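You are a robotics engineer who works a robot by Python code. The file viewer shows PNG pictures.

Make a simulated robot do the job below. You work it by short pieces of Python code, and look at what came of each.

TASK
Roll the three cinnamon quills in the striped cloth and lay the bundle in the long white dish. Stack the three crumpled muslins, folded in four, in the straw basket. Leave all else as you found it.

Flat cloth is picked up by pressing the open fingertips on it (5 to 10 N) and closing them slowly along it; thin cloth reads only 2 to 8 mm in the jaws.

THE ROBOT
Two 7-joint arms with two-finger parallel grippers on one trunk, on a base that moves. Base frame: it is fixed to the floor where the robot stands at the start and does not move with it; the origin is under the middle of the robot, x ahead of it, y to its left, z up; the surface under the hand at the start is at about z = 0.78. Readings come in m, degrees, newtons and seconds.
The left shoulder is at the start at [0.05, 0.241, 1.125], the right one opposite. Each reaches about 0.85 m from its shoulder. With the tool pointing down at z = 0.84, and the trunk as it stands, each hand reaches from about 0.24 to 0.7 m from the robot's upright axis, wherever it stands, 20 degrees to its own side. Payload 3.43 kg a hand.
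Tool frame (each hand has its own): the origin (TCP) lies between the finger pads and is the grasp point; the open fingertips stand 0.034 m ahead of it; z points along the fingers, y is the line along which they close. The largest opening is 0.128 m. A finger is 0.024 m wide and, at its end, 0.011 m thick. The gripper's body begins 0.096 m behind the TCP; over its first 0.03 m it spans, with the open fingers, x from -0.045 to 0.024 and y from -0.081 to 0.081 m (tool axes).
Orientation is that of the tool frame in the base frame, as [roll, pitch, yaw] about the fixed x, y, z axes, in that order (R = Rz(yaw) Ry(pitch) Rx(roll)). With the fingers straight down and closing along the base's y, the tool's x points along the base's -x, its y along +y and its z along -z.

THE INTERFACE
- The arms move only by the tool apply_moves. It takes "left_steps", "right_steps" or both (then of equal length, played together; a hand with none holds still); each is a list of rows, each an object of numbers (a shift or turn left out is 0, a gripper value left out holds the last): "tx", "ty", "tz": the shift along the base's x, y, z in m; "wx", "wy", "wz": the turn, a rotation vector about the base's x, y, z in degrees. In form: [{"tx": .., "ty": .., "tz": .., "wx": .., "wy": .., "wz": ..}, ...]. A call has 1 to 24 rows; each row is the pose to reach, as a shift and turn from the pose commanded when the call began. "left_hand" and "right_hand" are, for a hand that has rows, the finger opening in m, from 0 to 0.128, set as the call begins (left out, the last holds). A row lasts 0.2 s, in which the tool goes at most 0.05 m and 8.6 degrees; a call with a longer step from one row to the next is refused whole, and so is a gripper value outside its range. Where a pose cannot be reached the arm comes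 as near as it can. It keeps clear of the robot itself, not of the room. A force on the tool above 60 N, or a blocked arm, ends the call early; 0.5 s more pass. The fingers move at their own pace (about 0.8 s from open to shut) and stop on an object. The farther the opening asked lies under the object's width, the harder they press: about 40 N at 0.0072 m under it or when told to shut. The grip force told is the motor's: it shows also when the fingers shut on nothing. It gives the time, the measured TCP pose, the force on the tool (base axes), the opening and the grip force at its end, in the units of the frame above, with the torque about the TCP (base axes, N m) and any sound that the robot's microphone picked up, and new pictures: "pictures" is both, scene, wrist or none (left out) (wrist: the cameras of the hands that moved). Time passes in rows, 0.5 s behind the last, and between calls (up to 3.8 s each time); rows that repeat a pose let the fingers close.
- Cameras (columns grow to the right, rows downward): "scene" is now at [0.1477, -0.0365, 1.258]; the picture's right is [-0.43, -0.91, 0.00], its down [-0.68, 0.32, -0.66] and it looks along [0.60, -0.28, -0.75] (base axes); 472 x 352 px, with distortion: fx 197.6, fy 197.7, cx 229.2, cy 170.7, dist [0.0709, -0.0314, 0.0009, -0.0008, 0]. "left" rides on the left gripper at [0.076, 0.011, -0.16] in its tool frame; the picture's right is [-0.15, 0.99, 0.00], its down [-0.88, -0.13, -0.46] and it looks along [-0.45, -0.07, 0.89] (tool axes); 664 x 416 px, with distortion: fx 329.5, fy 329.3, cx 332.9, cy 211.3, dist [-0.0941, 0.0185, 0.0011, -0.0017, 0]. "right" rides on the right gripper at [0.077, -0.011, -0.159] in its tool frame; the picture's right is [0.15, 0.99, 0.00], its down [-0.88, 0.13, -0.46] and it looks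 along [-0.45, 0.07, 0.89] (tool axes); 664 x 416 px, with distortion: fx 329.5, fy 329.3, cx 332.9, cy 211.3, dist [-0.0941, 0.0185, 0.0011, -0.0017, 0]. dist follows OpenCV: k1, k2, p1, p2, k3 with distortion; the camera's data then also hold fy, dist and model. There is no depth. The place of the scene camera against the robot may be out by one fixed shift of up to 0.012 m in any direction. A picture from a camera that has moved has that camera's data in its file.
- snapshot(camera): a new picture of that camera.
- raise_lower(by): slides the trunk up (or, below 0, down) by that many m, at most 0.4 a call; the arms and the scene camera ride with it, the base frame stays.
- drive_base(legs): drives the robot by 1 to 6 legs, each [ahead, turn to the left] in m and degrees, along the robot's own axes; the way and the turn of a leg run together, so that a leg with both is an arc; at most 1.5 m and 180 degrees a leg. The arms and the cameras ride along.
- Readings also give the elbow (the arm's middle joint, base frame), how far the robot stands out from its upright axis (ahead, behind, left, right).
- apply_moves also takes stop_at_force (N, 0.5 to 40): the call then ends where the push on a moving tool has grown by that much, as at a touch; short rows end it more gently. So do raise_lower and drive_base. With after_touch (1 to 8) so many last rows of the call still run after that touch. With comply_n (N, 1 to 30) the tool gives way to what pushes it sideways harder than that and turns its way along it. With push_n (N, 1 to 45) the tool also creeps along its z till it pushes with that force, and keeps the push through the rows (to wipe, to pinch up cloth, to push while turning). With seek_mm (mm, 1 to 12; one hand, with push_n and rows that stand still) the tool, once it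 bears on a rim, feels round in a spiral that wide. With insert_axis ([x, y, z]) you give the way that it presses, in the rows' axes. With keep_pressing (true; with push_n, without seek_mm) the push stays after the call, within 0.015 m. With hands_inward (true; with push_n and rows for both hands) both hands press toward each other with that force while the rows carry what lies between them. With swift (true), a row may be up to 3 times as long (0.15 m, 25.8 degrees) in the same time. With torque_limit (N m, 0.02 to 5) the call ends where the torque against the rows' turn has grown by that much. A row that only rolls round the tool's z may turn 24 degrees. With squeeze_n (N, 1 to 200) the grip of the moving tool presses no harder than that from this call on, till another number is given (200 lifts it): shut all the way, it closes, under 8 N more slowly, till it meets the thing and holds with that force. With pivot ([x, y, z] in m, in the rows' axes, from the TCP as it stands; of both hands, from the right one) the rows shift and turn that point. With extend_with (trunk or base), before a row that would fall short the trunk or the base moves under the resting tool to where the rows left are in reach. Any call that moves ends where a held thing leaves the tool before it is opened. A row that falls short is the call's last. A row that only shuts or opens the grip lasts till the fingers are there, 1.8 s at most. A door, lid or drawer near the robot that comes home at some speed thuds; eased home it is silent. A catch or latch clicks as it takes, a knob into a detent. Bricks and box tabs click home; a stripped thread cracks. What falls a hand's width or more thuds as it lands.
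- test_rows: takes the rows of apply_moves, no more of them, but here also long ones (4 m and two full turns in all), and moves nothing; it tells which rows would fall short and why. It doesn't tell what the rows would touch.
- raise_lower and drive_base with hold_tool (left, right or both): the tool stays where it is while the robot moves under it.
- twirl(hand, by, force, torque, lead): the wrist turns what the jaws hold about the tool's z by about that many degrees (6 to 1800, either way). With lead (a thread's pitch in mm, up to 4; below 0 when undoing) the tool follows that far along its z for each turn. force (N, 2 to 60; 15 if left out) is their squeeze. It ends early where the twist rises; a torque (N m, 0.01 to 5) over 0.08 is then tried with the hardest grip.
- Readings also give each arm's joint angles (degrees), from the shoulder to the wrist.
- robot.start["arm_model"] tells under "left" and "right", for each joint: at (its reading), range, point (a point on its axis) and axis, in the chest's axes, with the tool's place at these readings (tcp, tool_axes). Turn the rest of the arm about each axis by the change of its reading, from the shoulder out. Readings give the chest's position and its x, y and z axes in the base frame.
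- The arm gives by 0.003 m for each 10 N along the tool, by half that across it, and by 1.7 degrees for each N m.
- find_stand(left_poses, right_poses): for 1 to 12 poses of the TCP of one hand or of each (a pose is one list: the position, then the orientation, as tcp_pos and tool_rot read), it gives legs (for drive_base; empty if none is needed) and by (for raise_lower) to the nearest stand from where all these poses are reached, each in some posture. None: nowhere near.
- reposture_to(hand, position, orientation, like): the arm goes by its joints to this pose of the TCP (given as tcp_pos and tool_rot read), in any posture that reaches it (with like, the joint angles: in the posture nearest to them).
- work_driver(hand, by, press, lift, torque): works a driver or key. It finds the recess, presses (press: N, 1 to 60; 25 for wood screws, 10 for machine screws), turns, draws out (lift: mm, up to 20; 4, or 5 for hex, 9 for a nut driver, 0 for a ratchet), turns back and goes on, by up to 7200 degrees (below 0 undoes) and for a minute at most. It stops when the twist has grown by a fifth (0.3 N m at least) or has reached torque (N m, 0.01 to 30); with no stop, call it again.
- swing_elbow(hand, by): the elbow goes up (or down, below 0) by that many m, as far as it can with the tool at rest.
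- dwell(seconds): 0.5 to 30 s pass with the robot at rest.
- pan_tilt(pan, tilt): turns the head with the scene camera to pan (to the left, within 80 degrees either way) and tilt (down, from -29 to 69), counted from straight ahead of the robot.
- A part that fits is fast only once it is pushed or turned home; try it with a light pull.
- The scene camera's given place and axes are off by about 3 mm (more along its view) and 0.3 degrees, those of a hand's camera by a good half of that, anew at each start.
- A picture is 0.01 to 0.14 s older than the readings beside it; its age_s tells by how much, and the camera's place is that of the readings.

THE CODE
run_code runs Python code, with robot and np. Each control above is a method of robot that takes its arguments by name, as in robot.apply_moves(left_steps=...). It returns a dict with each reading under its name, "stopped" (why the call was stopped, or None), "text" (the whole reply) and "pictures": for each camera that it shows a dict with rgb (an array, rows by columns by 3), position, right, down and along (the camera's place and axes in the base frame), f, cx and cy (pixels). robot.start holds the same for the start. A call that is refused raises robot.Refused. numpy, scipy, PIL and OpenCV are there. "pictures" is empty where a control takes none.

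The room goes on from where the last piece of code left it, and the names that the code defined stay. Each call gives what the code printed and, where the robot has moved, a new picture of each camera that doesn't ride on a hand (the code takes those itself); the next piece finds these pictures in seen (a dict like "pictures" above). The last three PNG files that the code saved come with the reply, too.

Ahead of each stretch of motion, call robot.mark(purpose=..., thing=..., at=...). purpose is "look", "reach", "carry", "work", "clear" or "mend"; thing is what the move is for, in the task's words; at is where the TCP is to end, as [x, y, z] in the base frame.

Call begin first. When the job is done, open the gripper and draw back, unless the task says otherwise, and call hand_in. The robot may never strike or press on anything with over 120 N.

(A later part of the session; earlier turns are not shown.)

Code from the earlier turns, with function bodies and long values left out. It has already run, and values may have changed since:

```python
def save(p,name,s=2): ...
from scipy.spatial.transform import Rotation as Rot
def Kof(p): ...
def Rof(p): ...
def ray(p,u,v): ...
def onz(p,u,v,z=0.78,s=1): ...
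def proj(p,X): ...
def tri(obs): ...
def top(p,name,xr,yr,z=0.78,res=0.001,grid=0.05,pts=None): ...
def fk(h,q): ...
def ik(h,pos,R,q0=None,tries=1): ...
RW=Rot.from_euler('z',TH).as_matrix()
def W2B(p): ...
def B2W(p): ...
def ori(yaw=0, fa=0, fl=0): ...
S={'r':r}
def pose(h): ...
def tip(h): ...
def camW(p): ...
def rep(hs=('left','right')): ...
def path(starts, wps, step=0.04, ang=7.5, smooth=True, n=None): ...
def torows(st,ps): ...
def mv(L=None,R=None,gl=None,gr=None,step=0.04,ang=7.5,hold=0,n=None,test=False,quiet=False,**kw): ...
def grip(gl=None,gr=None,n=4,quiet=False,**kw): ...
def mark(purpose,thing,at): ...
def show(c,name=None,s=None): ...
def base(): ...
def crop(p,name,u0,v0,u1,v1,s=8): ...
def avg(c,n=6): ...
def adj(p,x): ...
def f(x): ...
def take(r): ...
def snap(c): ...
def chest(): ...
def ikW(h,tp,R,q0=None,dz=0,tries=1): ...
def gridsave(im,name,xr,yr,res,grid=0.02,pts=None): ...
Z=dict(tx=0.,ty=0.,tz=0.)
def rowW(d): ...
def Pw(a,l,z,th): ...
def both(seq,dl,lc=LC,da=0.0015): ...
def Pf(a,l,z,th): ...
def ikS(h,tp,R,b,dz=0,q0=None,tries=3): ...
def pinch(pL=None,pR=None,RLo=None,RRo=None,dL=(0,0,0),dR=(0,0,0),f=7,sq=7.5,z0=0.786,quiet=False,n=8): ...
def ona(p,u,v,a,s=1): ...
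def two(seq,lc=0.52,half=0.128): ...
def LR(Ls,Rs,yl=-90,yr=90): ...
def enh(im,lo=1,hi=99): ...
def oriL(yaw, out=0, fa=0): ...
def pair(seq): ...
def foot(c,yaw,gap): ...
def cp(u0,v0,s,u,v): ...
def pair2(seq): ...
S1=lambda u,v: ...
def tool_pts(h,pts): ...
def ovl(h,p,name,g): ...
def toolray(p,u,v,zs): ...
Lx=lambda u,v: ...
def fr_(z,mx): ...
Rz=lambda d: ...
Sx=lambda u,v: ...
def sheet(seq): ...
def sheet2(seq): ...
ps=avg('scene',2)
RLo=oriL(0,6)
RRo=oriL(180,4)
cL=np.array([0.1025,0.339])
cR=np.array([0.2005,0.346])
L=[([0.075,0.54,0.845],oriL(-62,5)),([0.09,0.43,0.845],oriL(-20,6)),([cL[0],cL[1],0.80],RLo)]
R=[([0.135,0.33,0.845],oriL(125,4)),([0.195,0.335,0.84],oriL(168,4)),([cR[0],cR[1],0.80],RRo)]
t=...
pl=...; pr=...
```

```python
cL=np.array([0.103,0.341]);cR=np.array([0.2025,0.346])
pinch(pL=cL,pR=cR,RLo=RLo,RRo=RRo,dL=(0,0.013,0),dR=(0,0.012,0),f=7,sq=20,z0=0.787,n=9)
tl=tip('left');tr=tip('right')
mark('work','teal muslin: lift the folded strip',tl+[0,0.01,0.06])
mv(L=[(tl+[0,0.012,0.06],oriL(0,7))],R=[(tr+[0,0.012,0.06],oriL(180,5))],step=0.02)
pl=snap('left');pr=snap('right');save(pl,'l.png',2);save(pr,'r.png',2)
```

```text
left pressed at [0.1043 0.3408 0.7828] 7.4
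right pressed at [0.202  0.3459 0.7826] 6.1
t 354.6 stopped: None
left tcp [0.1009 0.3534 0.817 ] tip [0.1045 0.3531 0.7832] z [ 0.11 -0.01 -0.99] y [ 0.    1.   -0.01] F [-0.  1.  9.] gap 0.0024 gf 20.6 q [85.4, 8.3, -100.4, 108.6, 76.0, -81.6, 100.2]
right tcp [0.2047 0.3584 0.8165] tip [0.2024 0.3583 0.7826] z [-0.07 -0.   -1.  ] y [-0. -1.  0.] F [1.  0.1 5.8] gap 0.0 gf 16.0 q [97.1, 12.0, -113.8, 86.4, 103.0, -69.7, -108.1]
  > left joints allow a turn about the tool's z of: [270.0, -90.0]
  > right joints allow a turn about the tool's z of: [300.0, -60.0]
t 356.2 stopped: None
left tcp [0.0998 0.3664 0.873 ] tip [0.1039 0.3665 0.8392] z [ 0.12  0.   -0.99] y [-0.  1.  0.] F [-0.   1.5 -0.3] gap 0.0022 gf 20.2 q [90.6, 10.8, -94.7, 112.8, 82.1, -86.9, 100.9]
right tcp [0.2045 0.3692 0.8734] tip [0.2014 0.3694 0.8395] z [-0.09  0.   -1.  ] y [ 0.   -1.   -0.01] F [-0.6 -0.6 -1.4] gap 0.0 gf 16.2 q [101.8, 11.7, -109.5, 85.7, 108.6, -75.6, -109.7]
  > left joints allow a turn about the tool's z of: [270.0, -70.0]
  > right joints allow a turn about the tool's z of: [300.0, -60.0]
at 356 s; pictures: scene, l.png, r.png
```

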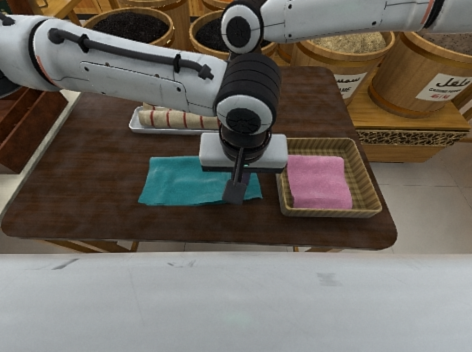

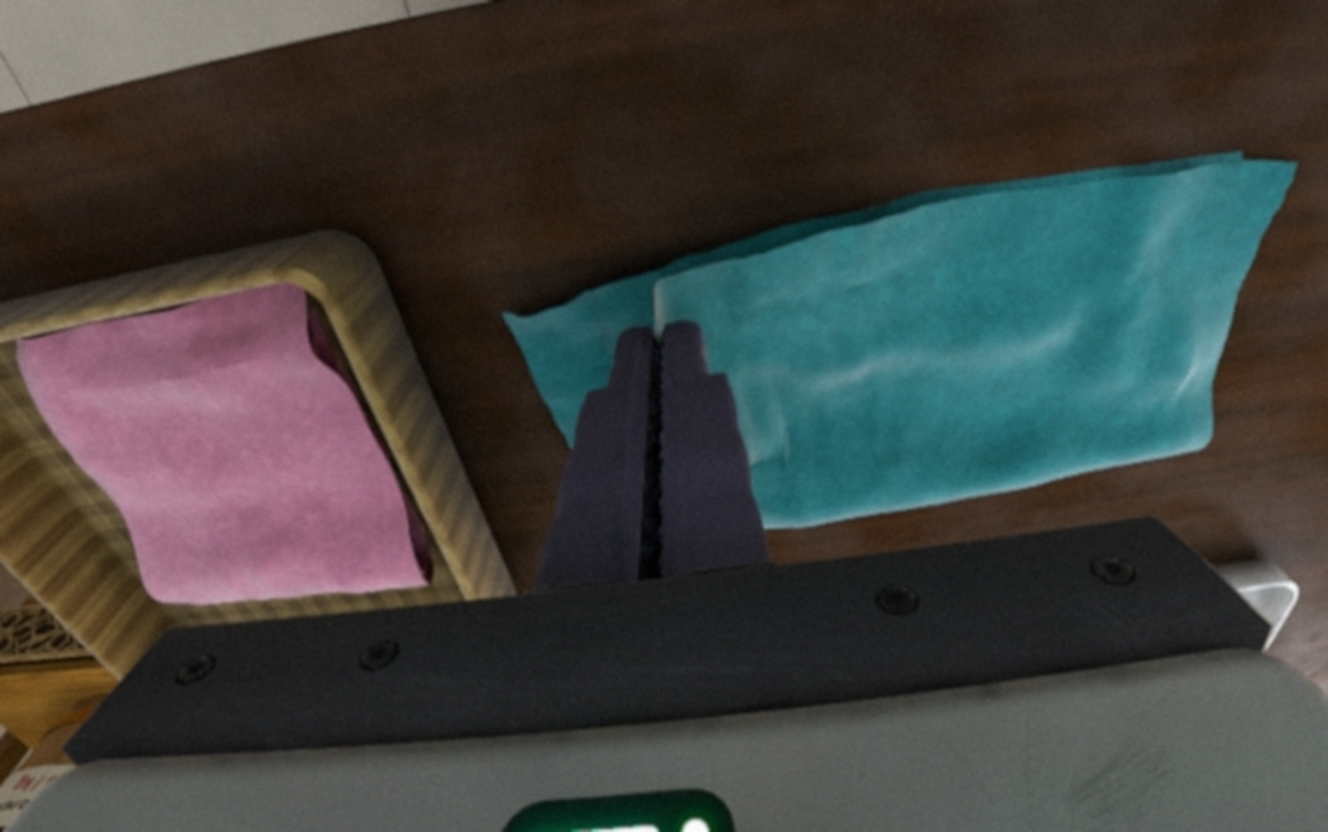

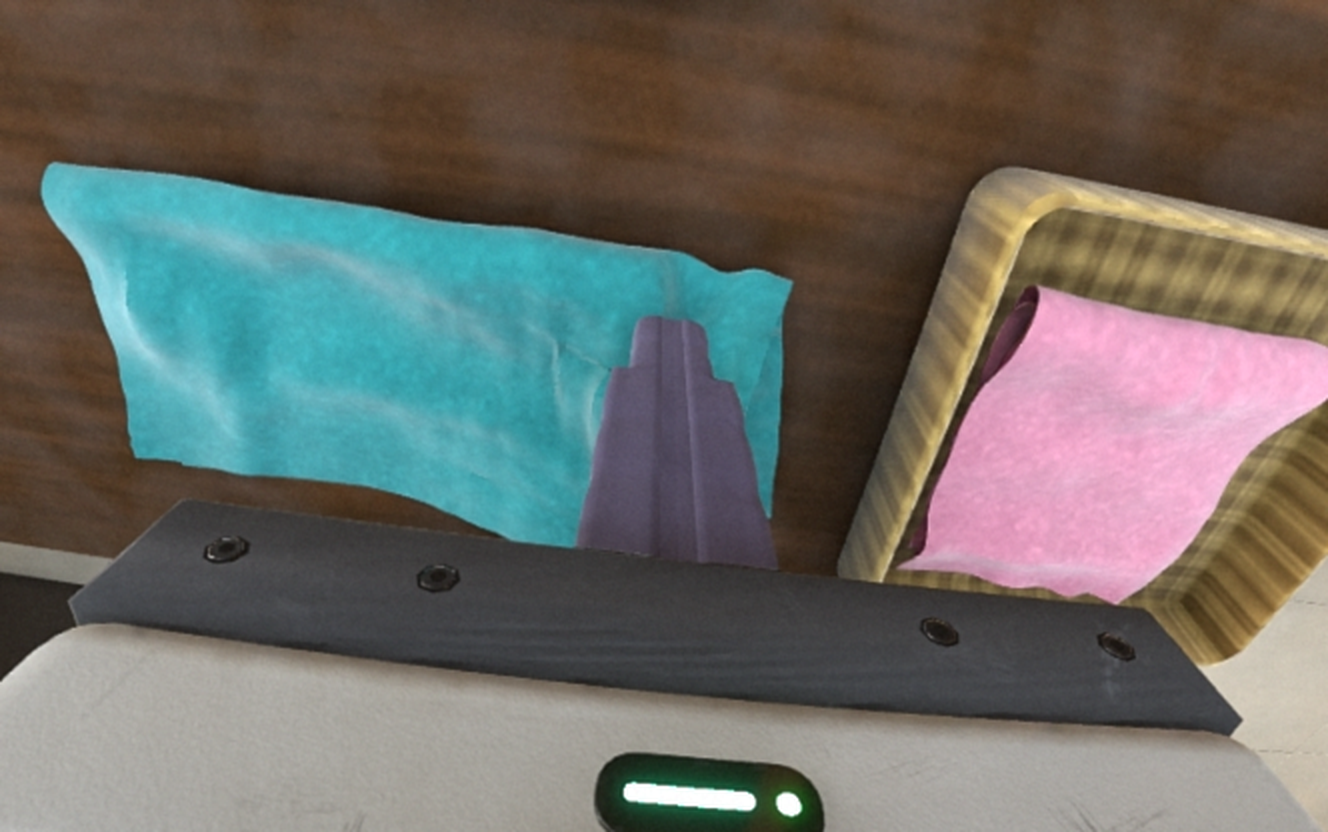

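```python
top(pl,'t.png',(0.05,0.25),(0.28,0.48),z=0.783,res=0.00025,grid=0.02,pts=foot(cL,0,0.034))
top(pr,'t2.png',(0.05,0.25),(0.28,0.48),z=0.783,res=0.00025,grid=0.02,pts=foot(cR,0,0.034))
print(tri([(pl,503,313,2),(pr,772,517,2)]))
crop(pr,'r.png',250,110,420,280,6)
```

```text
(array([0.10111748, 0.30434904, 0.78610682]), [np.float64(0.00042942606537286934), np.float64(0.0004294260653728076)])
at 356 s; pictures: t.png, t2.png, r.png
```

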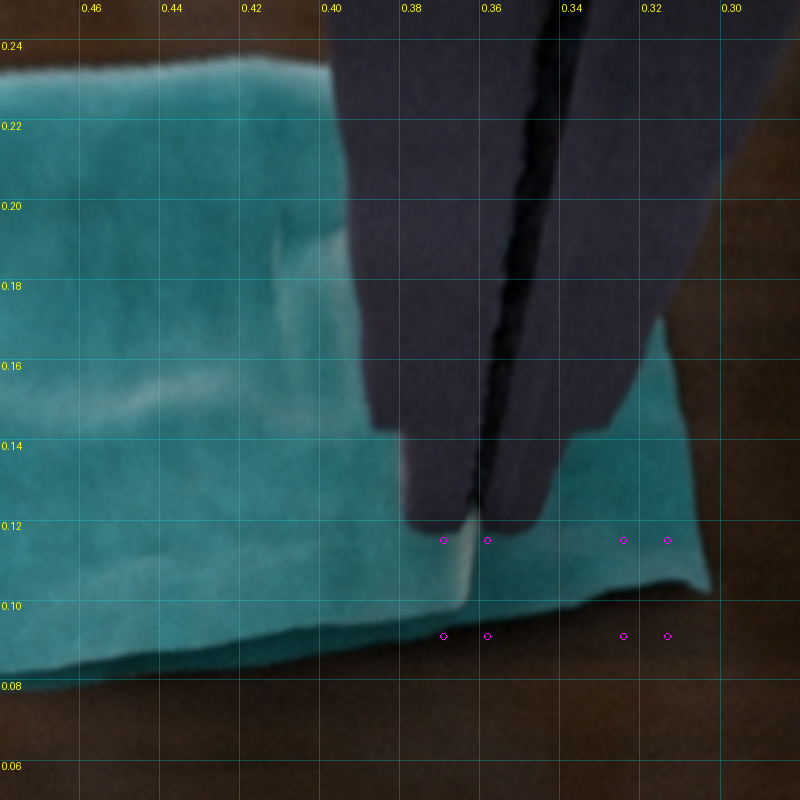

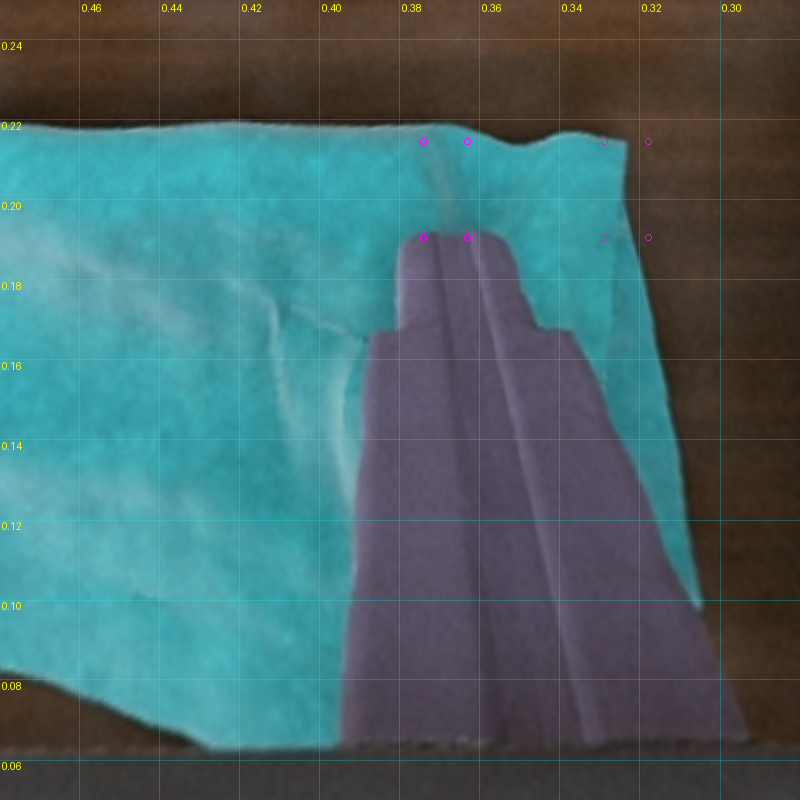

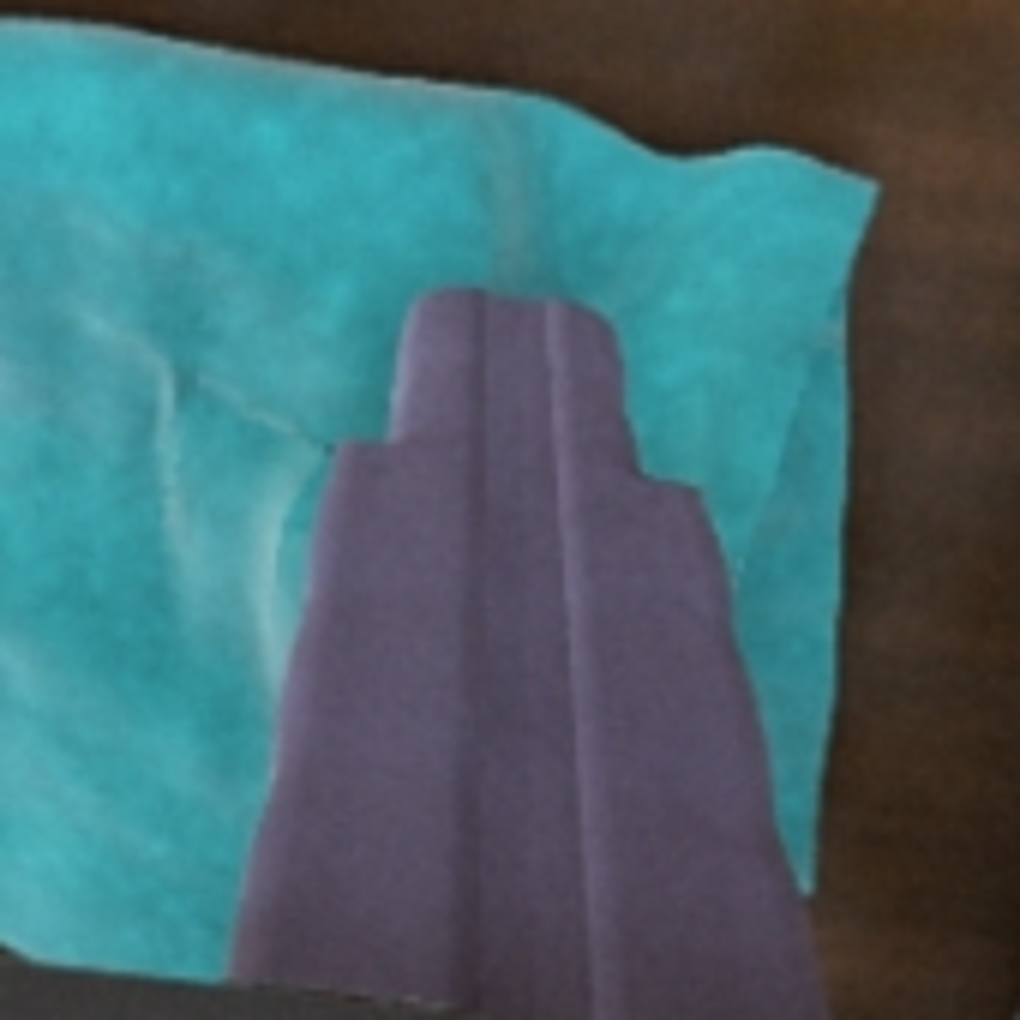

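```python
mark('mend','teal muslin: re-pinch the strip end',[0.103,0.352,0.786])
L=[([0.1025,0.353,0.789],RLo)];R=[([0.2005,0.352,0.805],RRo)]
t=mv(L=L,R=R,test=True)
mv(L=L,R=R,gr=0.036,step=0.02)
pl=avg('left',2);pr=avg('right',2)
top(pl,'t.png',(0.05,0.25),(0.28,0.48),z=0.783,res=0.00025,grid=0.02)
top(pr,'t2.png',(0.05,0.25),(0.28,0.48),z=0.784,res=0.00025,grid=0.02)
print([k for k in S['r'].keys()])
```

```text
2 rows every row is in reach
t 357.5 stopped: None
left tcp [0.0986 0.3527 0.823 ] tip [0.1025 0.3528 0.7892] z [ 0.11  0.   -0.99] y [-0.  1.  0.] F [1.  1.2 0.3] gap 0.0022 gf 20.1 q [86.2, 7.6, -100.0, 109.2, 76.5, -82.7, 101.7]
right tcp [0.2036 0.353  0.8388] tip [0.2013 0.3529 0.8049] z [-0.07 -0.   -1.  ] y [-0.01 -1.    0.  ] F [-0.8 -2.3  0.7] gap 0.036 gf 0.1 q [99.3, 13.8, -112.2, 88.6, 103.9, -71.9, -107.8]
  > left joints allow a turn about the tool's z of: [270.0, -80.0]
  > right joints allow a turn about the tool's z of: [300.0, -60.0]
['stopped', 'text', 'time', 'left_tcp_pos', 'left_tool_rot', 'left_wrist_force', 'left_ft_torque', 'left_finger_gap', 'left_grip_force', 'left_joint angles', 'left_elbow', 'right_tcp_pos', 'right_tool_rot', 'right_wrist_force', 'right_ft_torque', 'right_finger_gap', 'right_grip_force', 'right_joint angles', 'right_elbow', "left joints allow a turn about the tool's z of", "right joints allow a turn about the tool's z of", 'trunk travel left (down, up)', 'robot x, y, heading', 'stands out', 'chest position', 'chest axes', 'head pan, tilt', 'pictures']
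at 357 s; pictures: scene, t.png, t2.png
```

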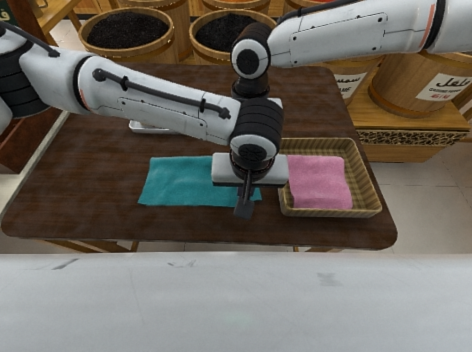

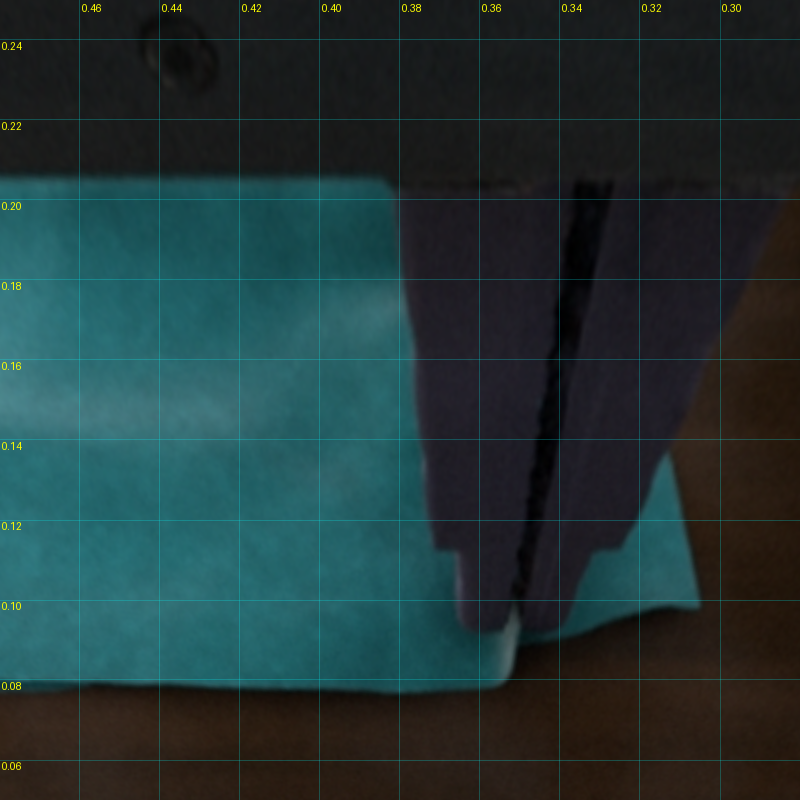

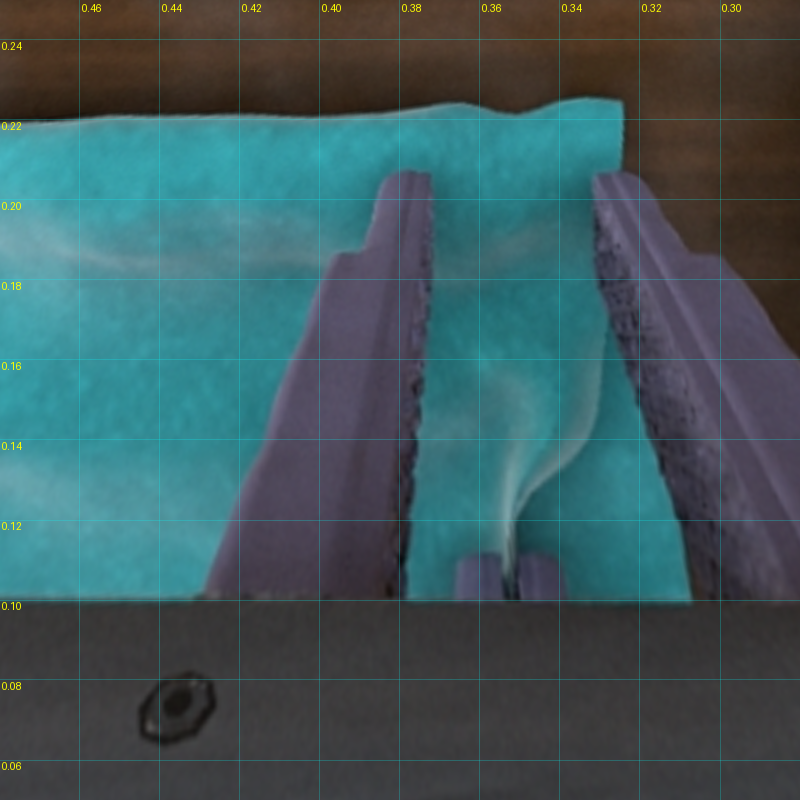

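```python
def tq(h):
    return (RW.T@np.array(S['r'][h+'_ft_torque'])).round(3),(RW.T@np.array(S['r'][h+'_wrist_force'])).round(1)
print(B2W(np.array([1.,0,0]))-B2W(np.zeros(3)),RW@np.array([1.,0,0]),RW.T@np.array([1.,0,0]))
print('free',S['r']['right_ft_torque'],S['r']['right_wrist_force'])
cR=np.array([0.209,0.355])
mv(L=[([0.1115,0.353,0.789],RLo)],R=[([cR[0],cR[1],0.787],oriL(180,3))],gr=0.034,step=0.012,quiet=True)
print('near',S['r']['right_ft_torque'],S['r']['right_wrist_force'])
take(robot.apply_moves(push_n=8,keep_pressing=True,right_steps=[Z]*4));rep(['right'])
print('press',S['r']['right_ft_torque'],S['r']['right_wrist_force'],pose('right')[1].round(4))
```

```text
[-0.21303039  0.97704557  0.        ] [-0.21303039 -0.97704557  0.        ] [-0.21303039  0.97704557  0.        ]
free [-0.21, -0.36, 0.03] [-2.1, 1.3, 0.7]
near [-0.05, -0.08, -0.12] [-1.0, 0.6, 0.2]
t 359.3 stopped: None
right tcp [0.2106 0.3548 0.816 ] tip [0.2089 0.3547 0.782 ] z [-0.05 -0.   -1.  ] y [ 0. -1.  0.] F [-0.9 -1.7  9.4] gap 0.0331 gf 0.4 q [96.6, 12.7, -113.1, 86.5, 101.1, -70.0, -108.4]
  > right joints allow a turn about the tool's z of: [300.0, -60.0]
press [0.09, 0.08, -0.09] [-1.5, 1.2, 9.4] [[ 0.9988  0.0037 -0.0488]
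 [ 0.0035 -1.     -0.0037]
 [-0.0488  0.0035 -0.9988]]
at 359 s; pictures: scene
```

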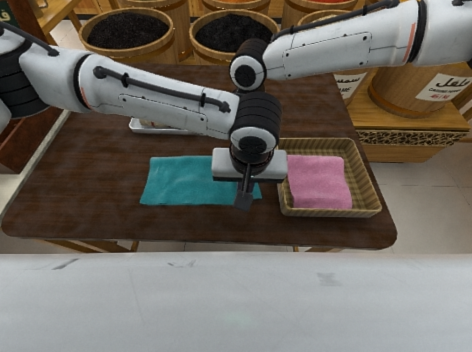

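```python
take(robot.apply_moves(push_n=8,squeeze_n=20,right_steps=[Z]*8,right_hand=0.0));rep(['right'])
pr=snap('right');crop(pr,'r.png',250,110,420,280,6)
```

```text
t 362.7 stopped: None
right tcp [0.2108 0.3553 0.8161] tip [0.2091 0.3551 0.7821] z [-0.05 -0.   -1.  ] y [ 0. -1.  0.] F [-1.  -0.   8.2] gap 0.0019 gf 20.7 q [96.5, 12.7, -113.0, 86.6, 101.0, -70.1, -108.1]
  > right joints allow a turn about the tool's z of: [300.0, -60.0]
at 363 s; pictures: scene, r.png
```

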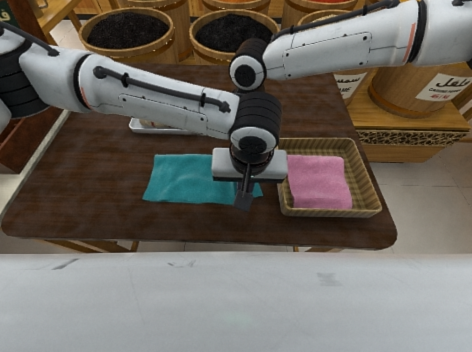

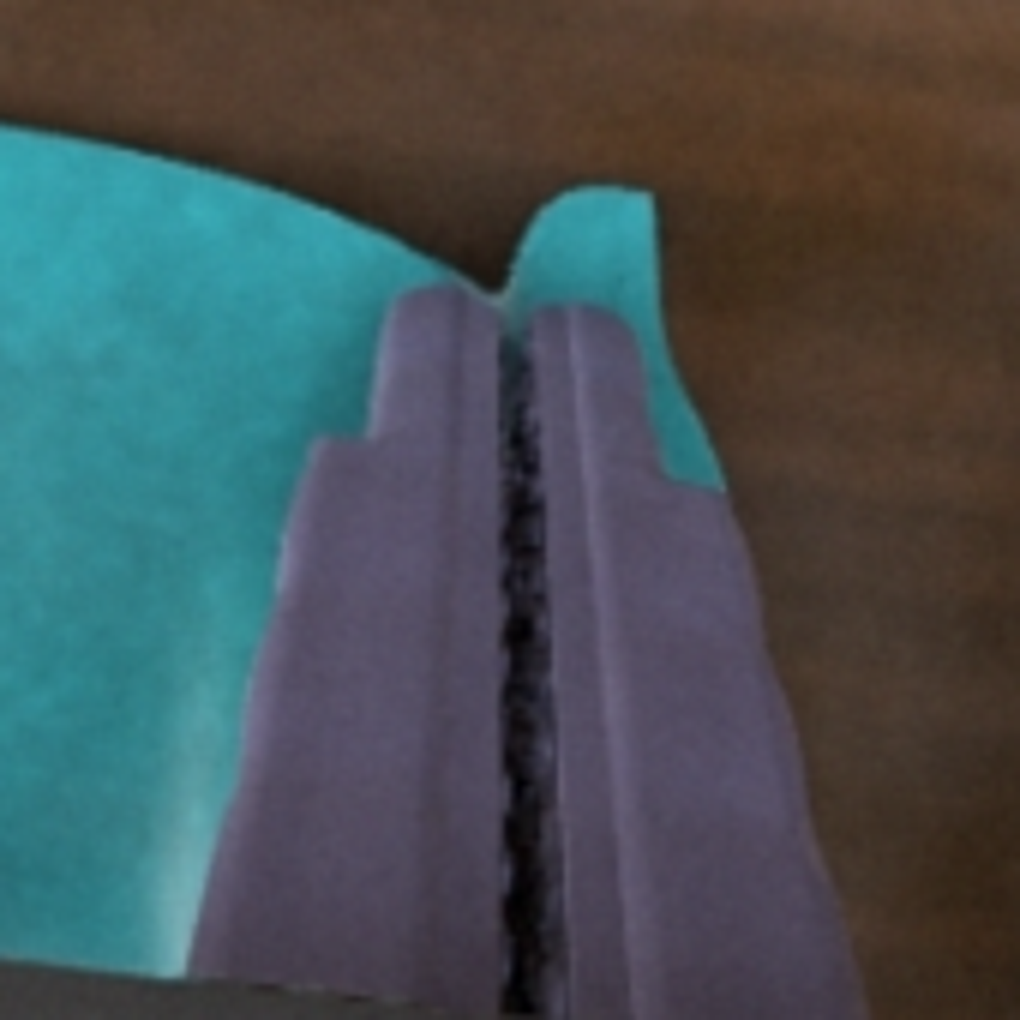

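```python
pl=avg('left',2);top(pl,'t0.png',(0.05,0.25),(0.28,0.48),z=0.783,res=0.00025,grid=0.02)
print(onz(pl,0,0,0.783))
```

```text
[-0.01913606  0.19913207  0.783     ]
at 363 s; pictures: t0.png
```

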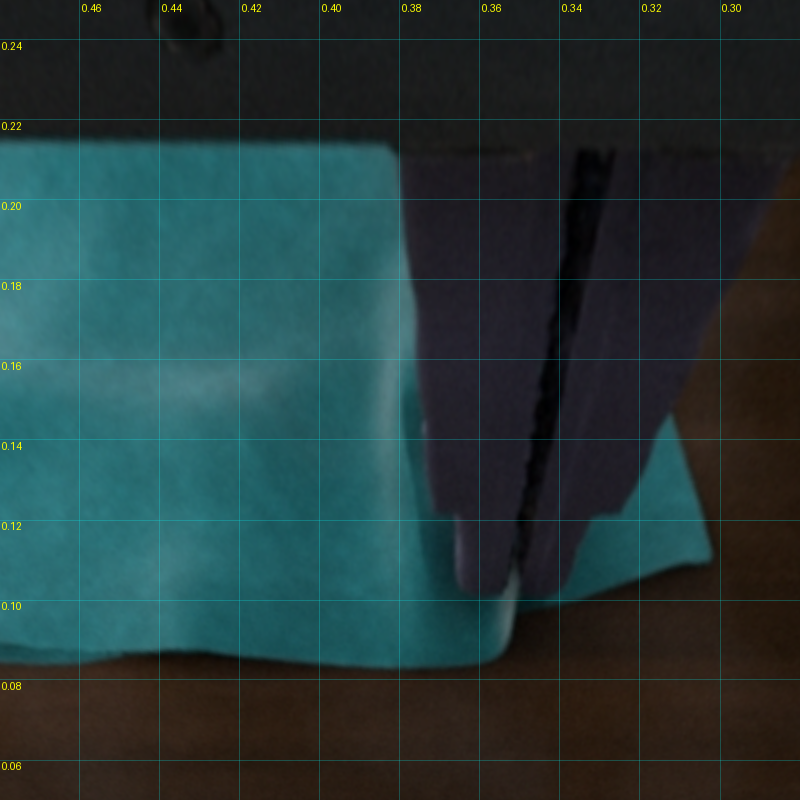

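```python
def tiltx(R,deg): return Rot.from_rotvec(-R[:,0]*np.radians(deg)).as_matrix()@R
RL2=tiltx(oriL(10,4),2.0);print(RL2.round(3))
cL=np.array([0.118,0.3385]);tr=tip('right')
Rr=[([tr[0],tr[1],0.785],oriL(184,11))]
t=mv(L=[([cL[0],cL[1],0.791],RL2),([cL[0]-0.002,cL[1]+0.012,0.782],RL2)],R=Rr*2,test=True,step=0.01)
if 'every row' in t['text']:
    mv(L=[([0.1115,0.353,0.791],oriL(2,6)),([cL[0],cL[1],0.791],RL2)],R=[([tr[0],tr[1],0.785],oriL(182,8))]+Rr,gl=0.036,step=0.006,ang=3)
    pl=avg('left',2);top(pl,'t.png',(0.05,0.25),(0.28,0.48),z=0.783,res=0.00025,grid=0.02,pts=foot(cL,10,0.036))
```

```text
[[-0.982 -0.176  0.063]
 [-0.173  0.984  0.046]
 [-0.07   0.035 -0.997]]
5 rows every row is in reach
t 364.3 stopped: None
left tcp [0.1163 0.3365 0.8252] tip [0.1183 0.338  0.7913] z [ 0.06  0.04 -1.  ] y [-0.17  0.98  0.03] F [ 0.4  1.1 -1.3] gap 0.0362 gf 0.1 q [85.3, 3.4, -98.0, 99.3, 80.9, -85.4, 105.0]
right tcp [0.2151 0.3551 0.8173] tip [0.2088 0.3546 0.7839] z [-0.19 -0.01 -0.98] y [ 0.07 -1.    0.  ] F [ 0.7 -0.9  4.2] gap 0.0019 gf 20.5 q [93.2, 10.4, -110.1, 76.1, 107.8, -77.2, -120.9]
  > left joints allow a turn about the tool's z of: [270.0, -80.0]
  > right joints allow a turn about the tool's z of: [310.0, -50.0]
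at 364 s; pictures: scene, t.png
```

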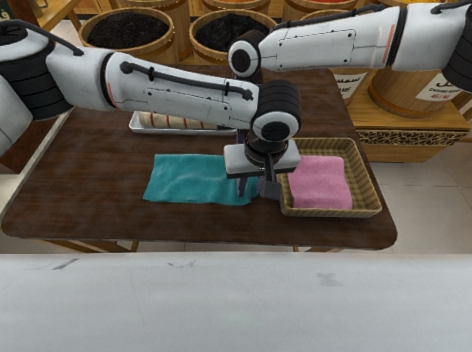

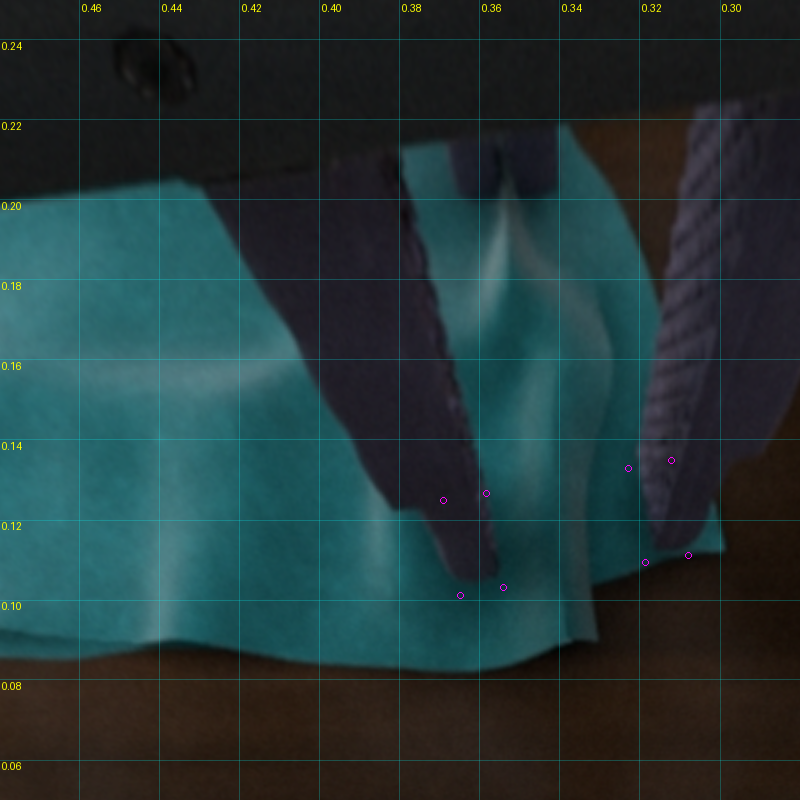

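```python
cL=np.array([0.121,0.3385])
t=mv(L=[([cL[0],cL[1],0.782],RL2),([cL[0]-0.001,cL[1]+0.007,0.782],RL2)],test=True,step=0.01)
if 'every row' in t['text']:
    pinch(pL=cL,RLo=RL2,dL=(-0.001,0.007,0),f=8,sq=20,z0=0.786,n=8)
    pl=avg('left',2);top(pl,'t.png',(0.05,0.25),(0.28,0.48),z=0.783,res=0.00025,grid=0.02)
```

```text
2 rows every row is in reach
left pressed at [0.1209 0.3385 0.7825] 7.8
t 367.9 stopped: None
left tcp [0.1183 0.3426 0.8162] tip [0.1205 0.3439 0.7823] z [ 0.06  0.04 -1.  ] y [-0.17  0.98  0.03] F [ 1.  -0.1  9.6] gap 0.0019 gf 40.0 q [84.3, 4.6, -98.7, 100.0, 79.3, -84.5, 104.8]
  > left joints allow a turn about the tool's z of: [270.0, -80.0]
at 368 s; pictures: scene, t.png
```

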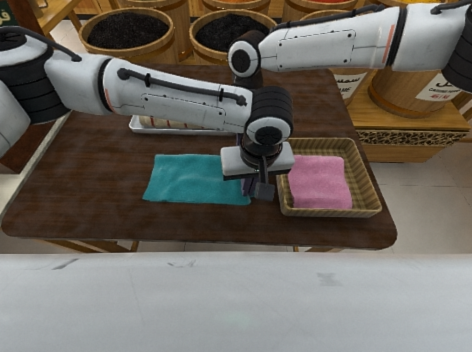

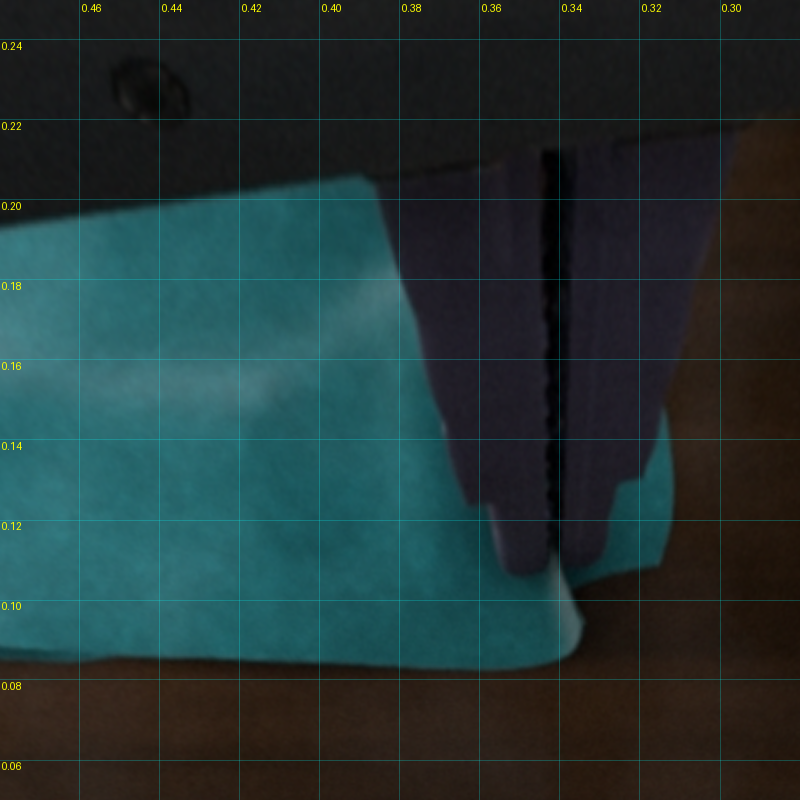

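```python
tl=tip('left');tr=tip('right')
mark('work','teal muslin: lift the folded strip',tl+[0,0.012,0.06])
L=[([tl[0]-0.001,tl[1]+0.014,0.842],oriL(7,8))];R=[([tr[0]+0.001,tr[1]+0.010,0.842],oriL(184,11))]
t=mv(L=L,R=R,test=True)
mv(L=L,R=R,step=0.02)
pl=snap('left');pr=snap('right');save(pl,'l.png',2);save(pr,'r.png',2)
```

```text
2 rows every row is in reach
t 369.5 stopped: None
left tcp [0.1148 0.3595 0.8713] tip [0.1196 0.3604 0.8376] z [ 0.14  0.02 -0.99] y [-0.13  0.99  0.01] F [ 0.3  0.8 -2.1] gap 0.0022 gf 20.5 q [90.0, 8.6, -94.4, 109.1, 80.8, -88.5, 106.4]
right tcp [0.2159 0.365  0.8728] tip [0.2092 0.3645 0.8395] z [-0.2  -0.01 -0.98] y [ 0.07 -1.    0.  ] F [-0.7  0.1 -1.6] gap 0.0019 gf 20.5 q [98.2, 9.7, -107.0, 75.6, 112.0, -82.8, -120.6]
  > left joints allow a turn about the tool's z of: [280.0, -70.0]
  > right joints allow a turn about the tool's z of: [310.0, -50.0]
at 369 s; pictures: scene, l.png, r.png
```

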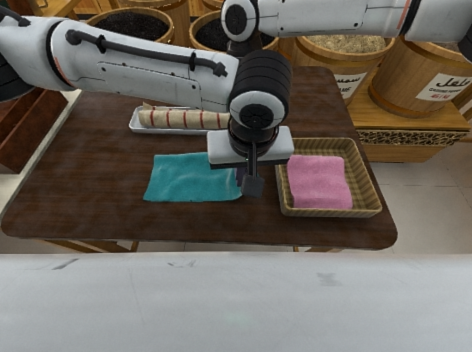

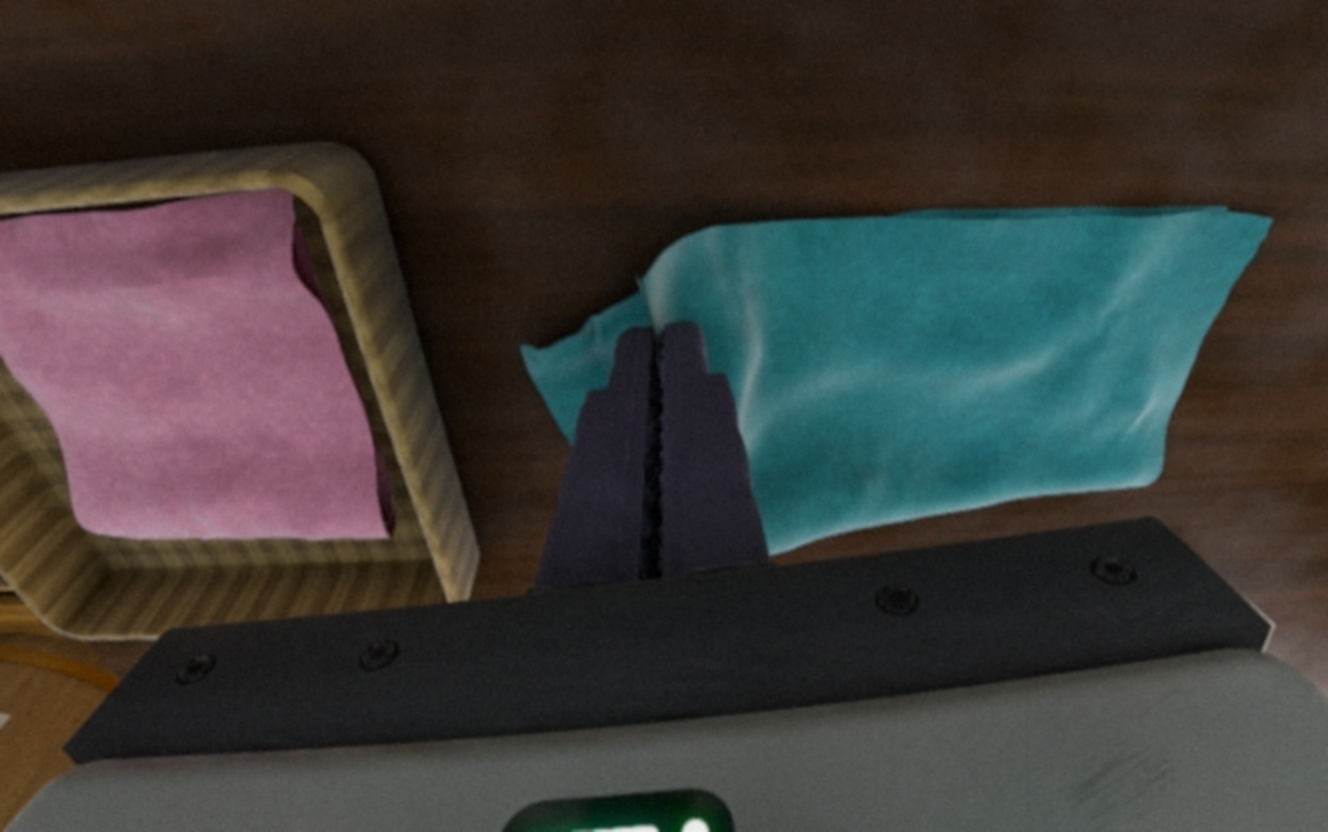

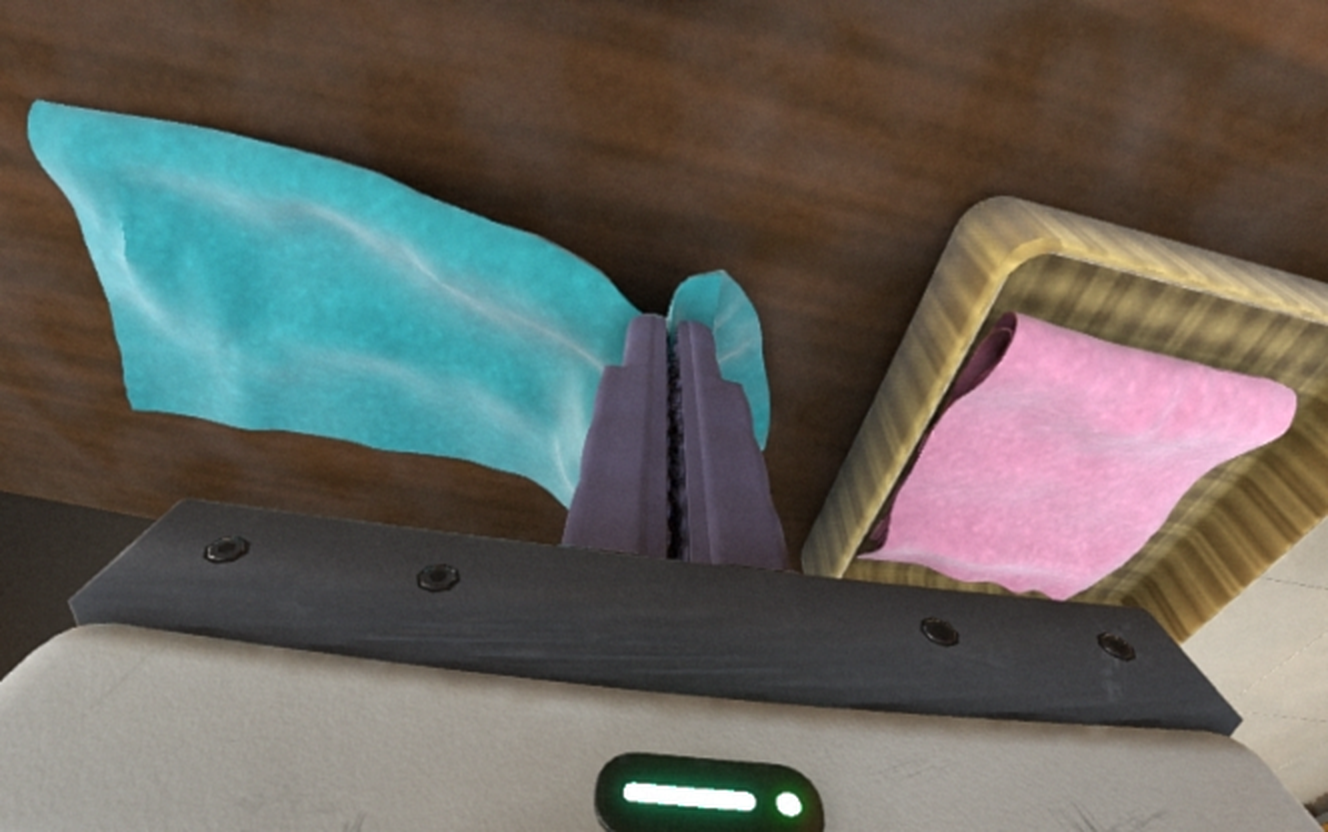

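```python
pl_hi=pl
mark('mend','teal muslin: gather both layers',[0.12,0.35,0.79])
L=[([0.1195,0.351,0.794],oriL(10,6))];R=[([0.2095,0.358,0.803],oriL(184,11))]
mv(L=L,R=R,step=0.02)
pl=avg('left',3);ps=avg('scene',3);top(pl,'t.png',(0.05,0.25),(0.26,0.46),z=0.783,res=0.00025,grid=0.02);crop(pl,'l.png',220,100,400,260,6);crop(ps,'s.png',220,160,300,230,12)
```

```text
t 370.7 stopped: None
left tcp [0.1165 0.3504 0.8272] tip [0.12   0.3509 0.7934] z [ 0.1   0.02 -0.99] y [-0.17  0.98 -0.  ] F [1.3 1.6 0.4] gap 0.0022 gf 20.4 q [85.6, 7.1, -98.3, 104.8, 77.8, -84.2, 107.2]
right tcp [0.216  0.3579 0.8368] tip [0.2095 0.3574 0.8034] z [-0.19 -0.02 -0.98] y [ 0.07 -1.    0.  ] F [-0.6  0.5  1.2] gap 0.0019 gf 20.7 q [94.7, 10.4, -108.6, 76.1, 108.8, -79.5, -120.7]
  > left joints allow a turn about the tool's z of: [280.0, -80.0]
  > right joints allow a turn about the tool's z of: [310.0, -50.0]
at 371 s; pictures: scene, t.png, l.png, s.png
```

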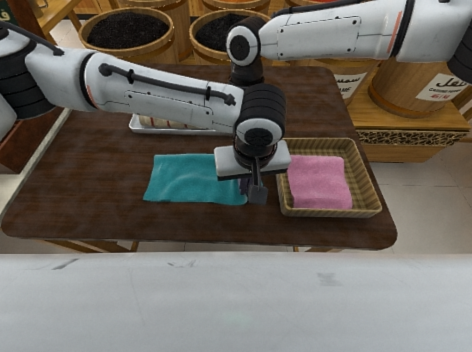

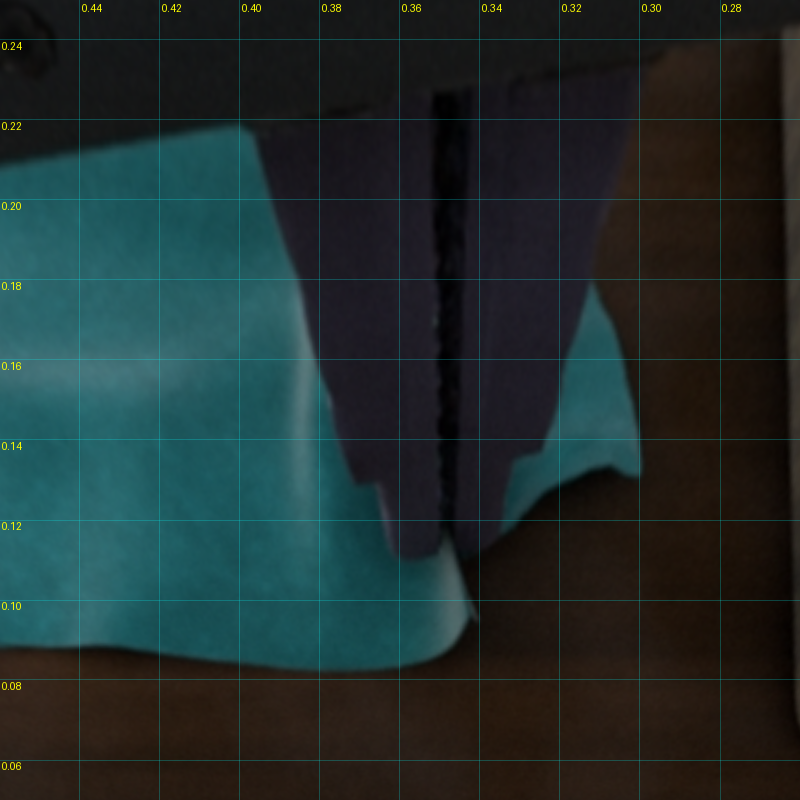

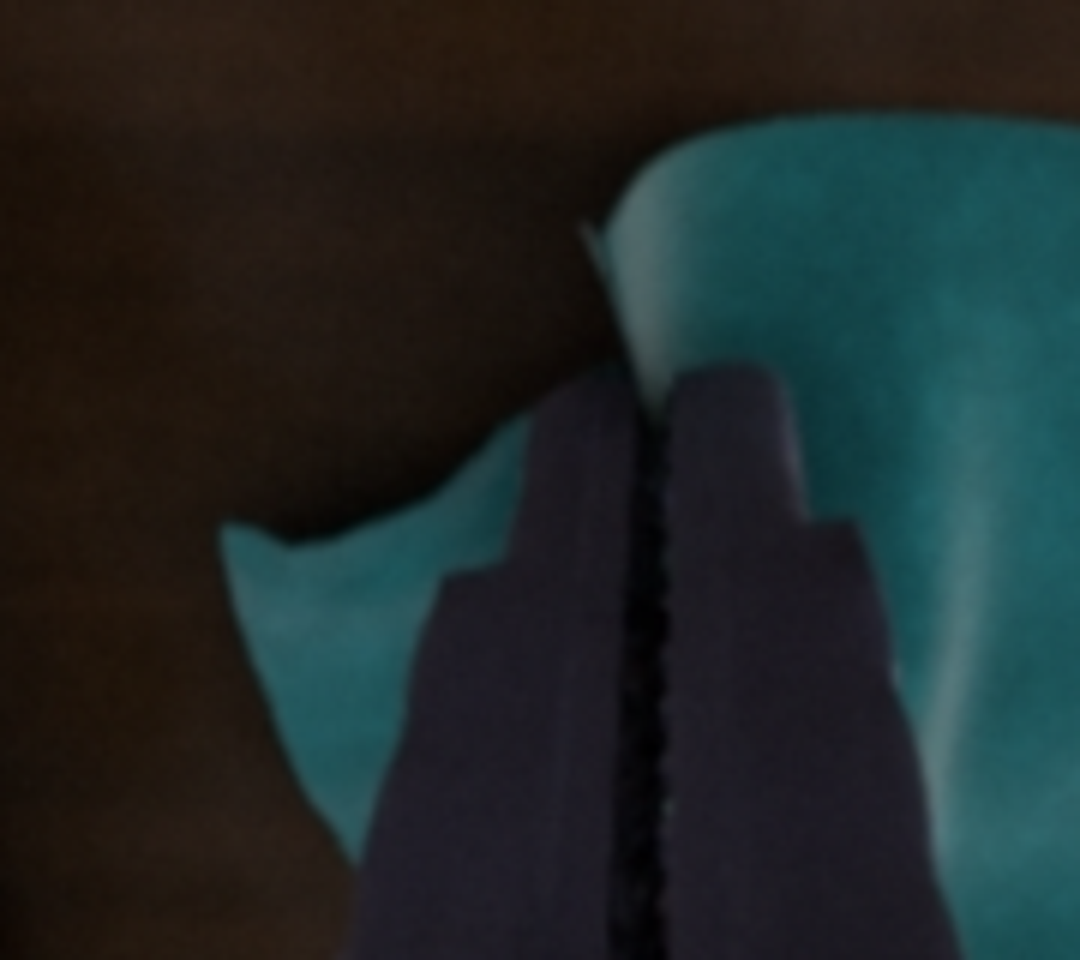

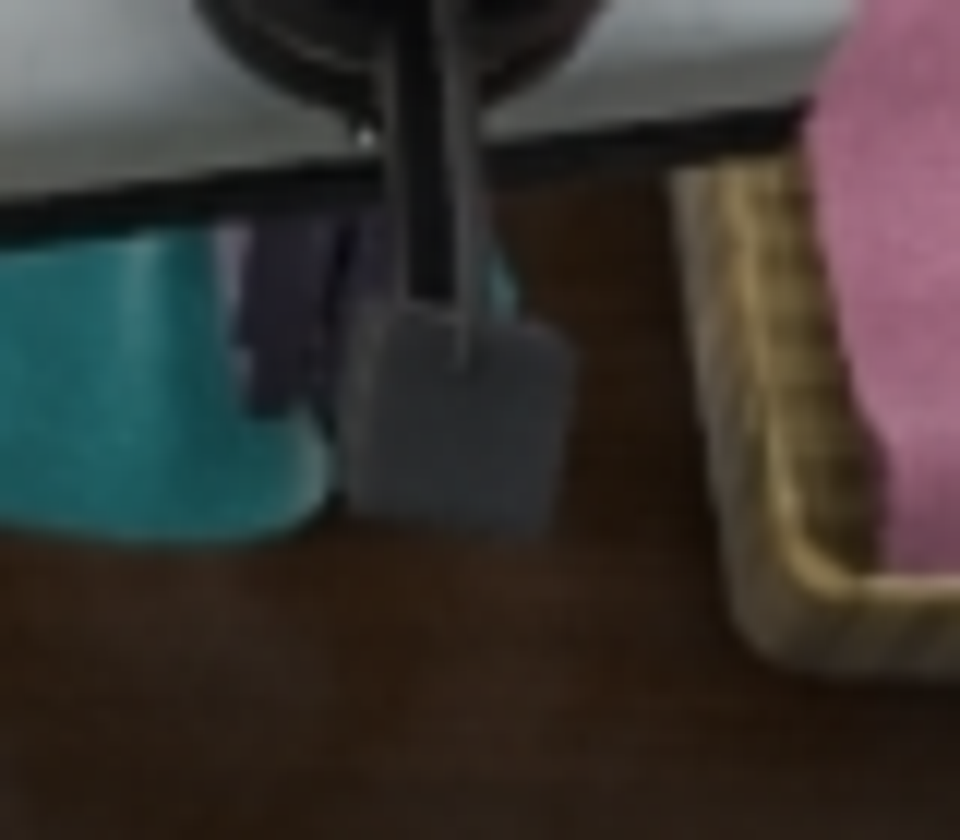

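```python
pr=avg('right',3);crop(pr,'r.png',260,110,440,280,6);save(pr,'r2.png',2)
print(tri([(pl,*cp(220,100,6,222,525),1),(pl_hi,522,346,2)]))
```

```text
(array([0.35436225, 0.20831707, 0.3795744 ]), [np.float64(0.003461790447069299), np.float64(0.0034617904470693106)])
at 371 s; pictures: r.png, r2.png
```

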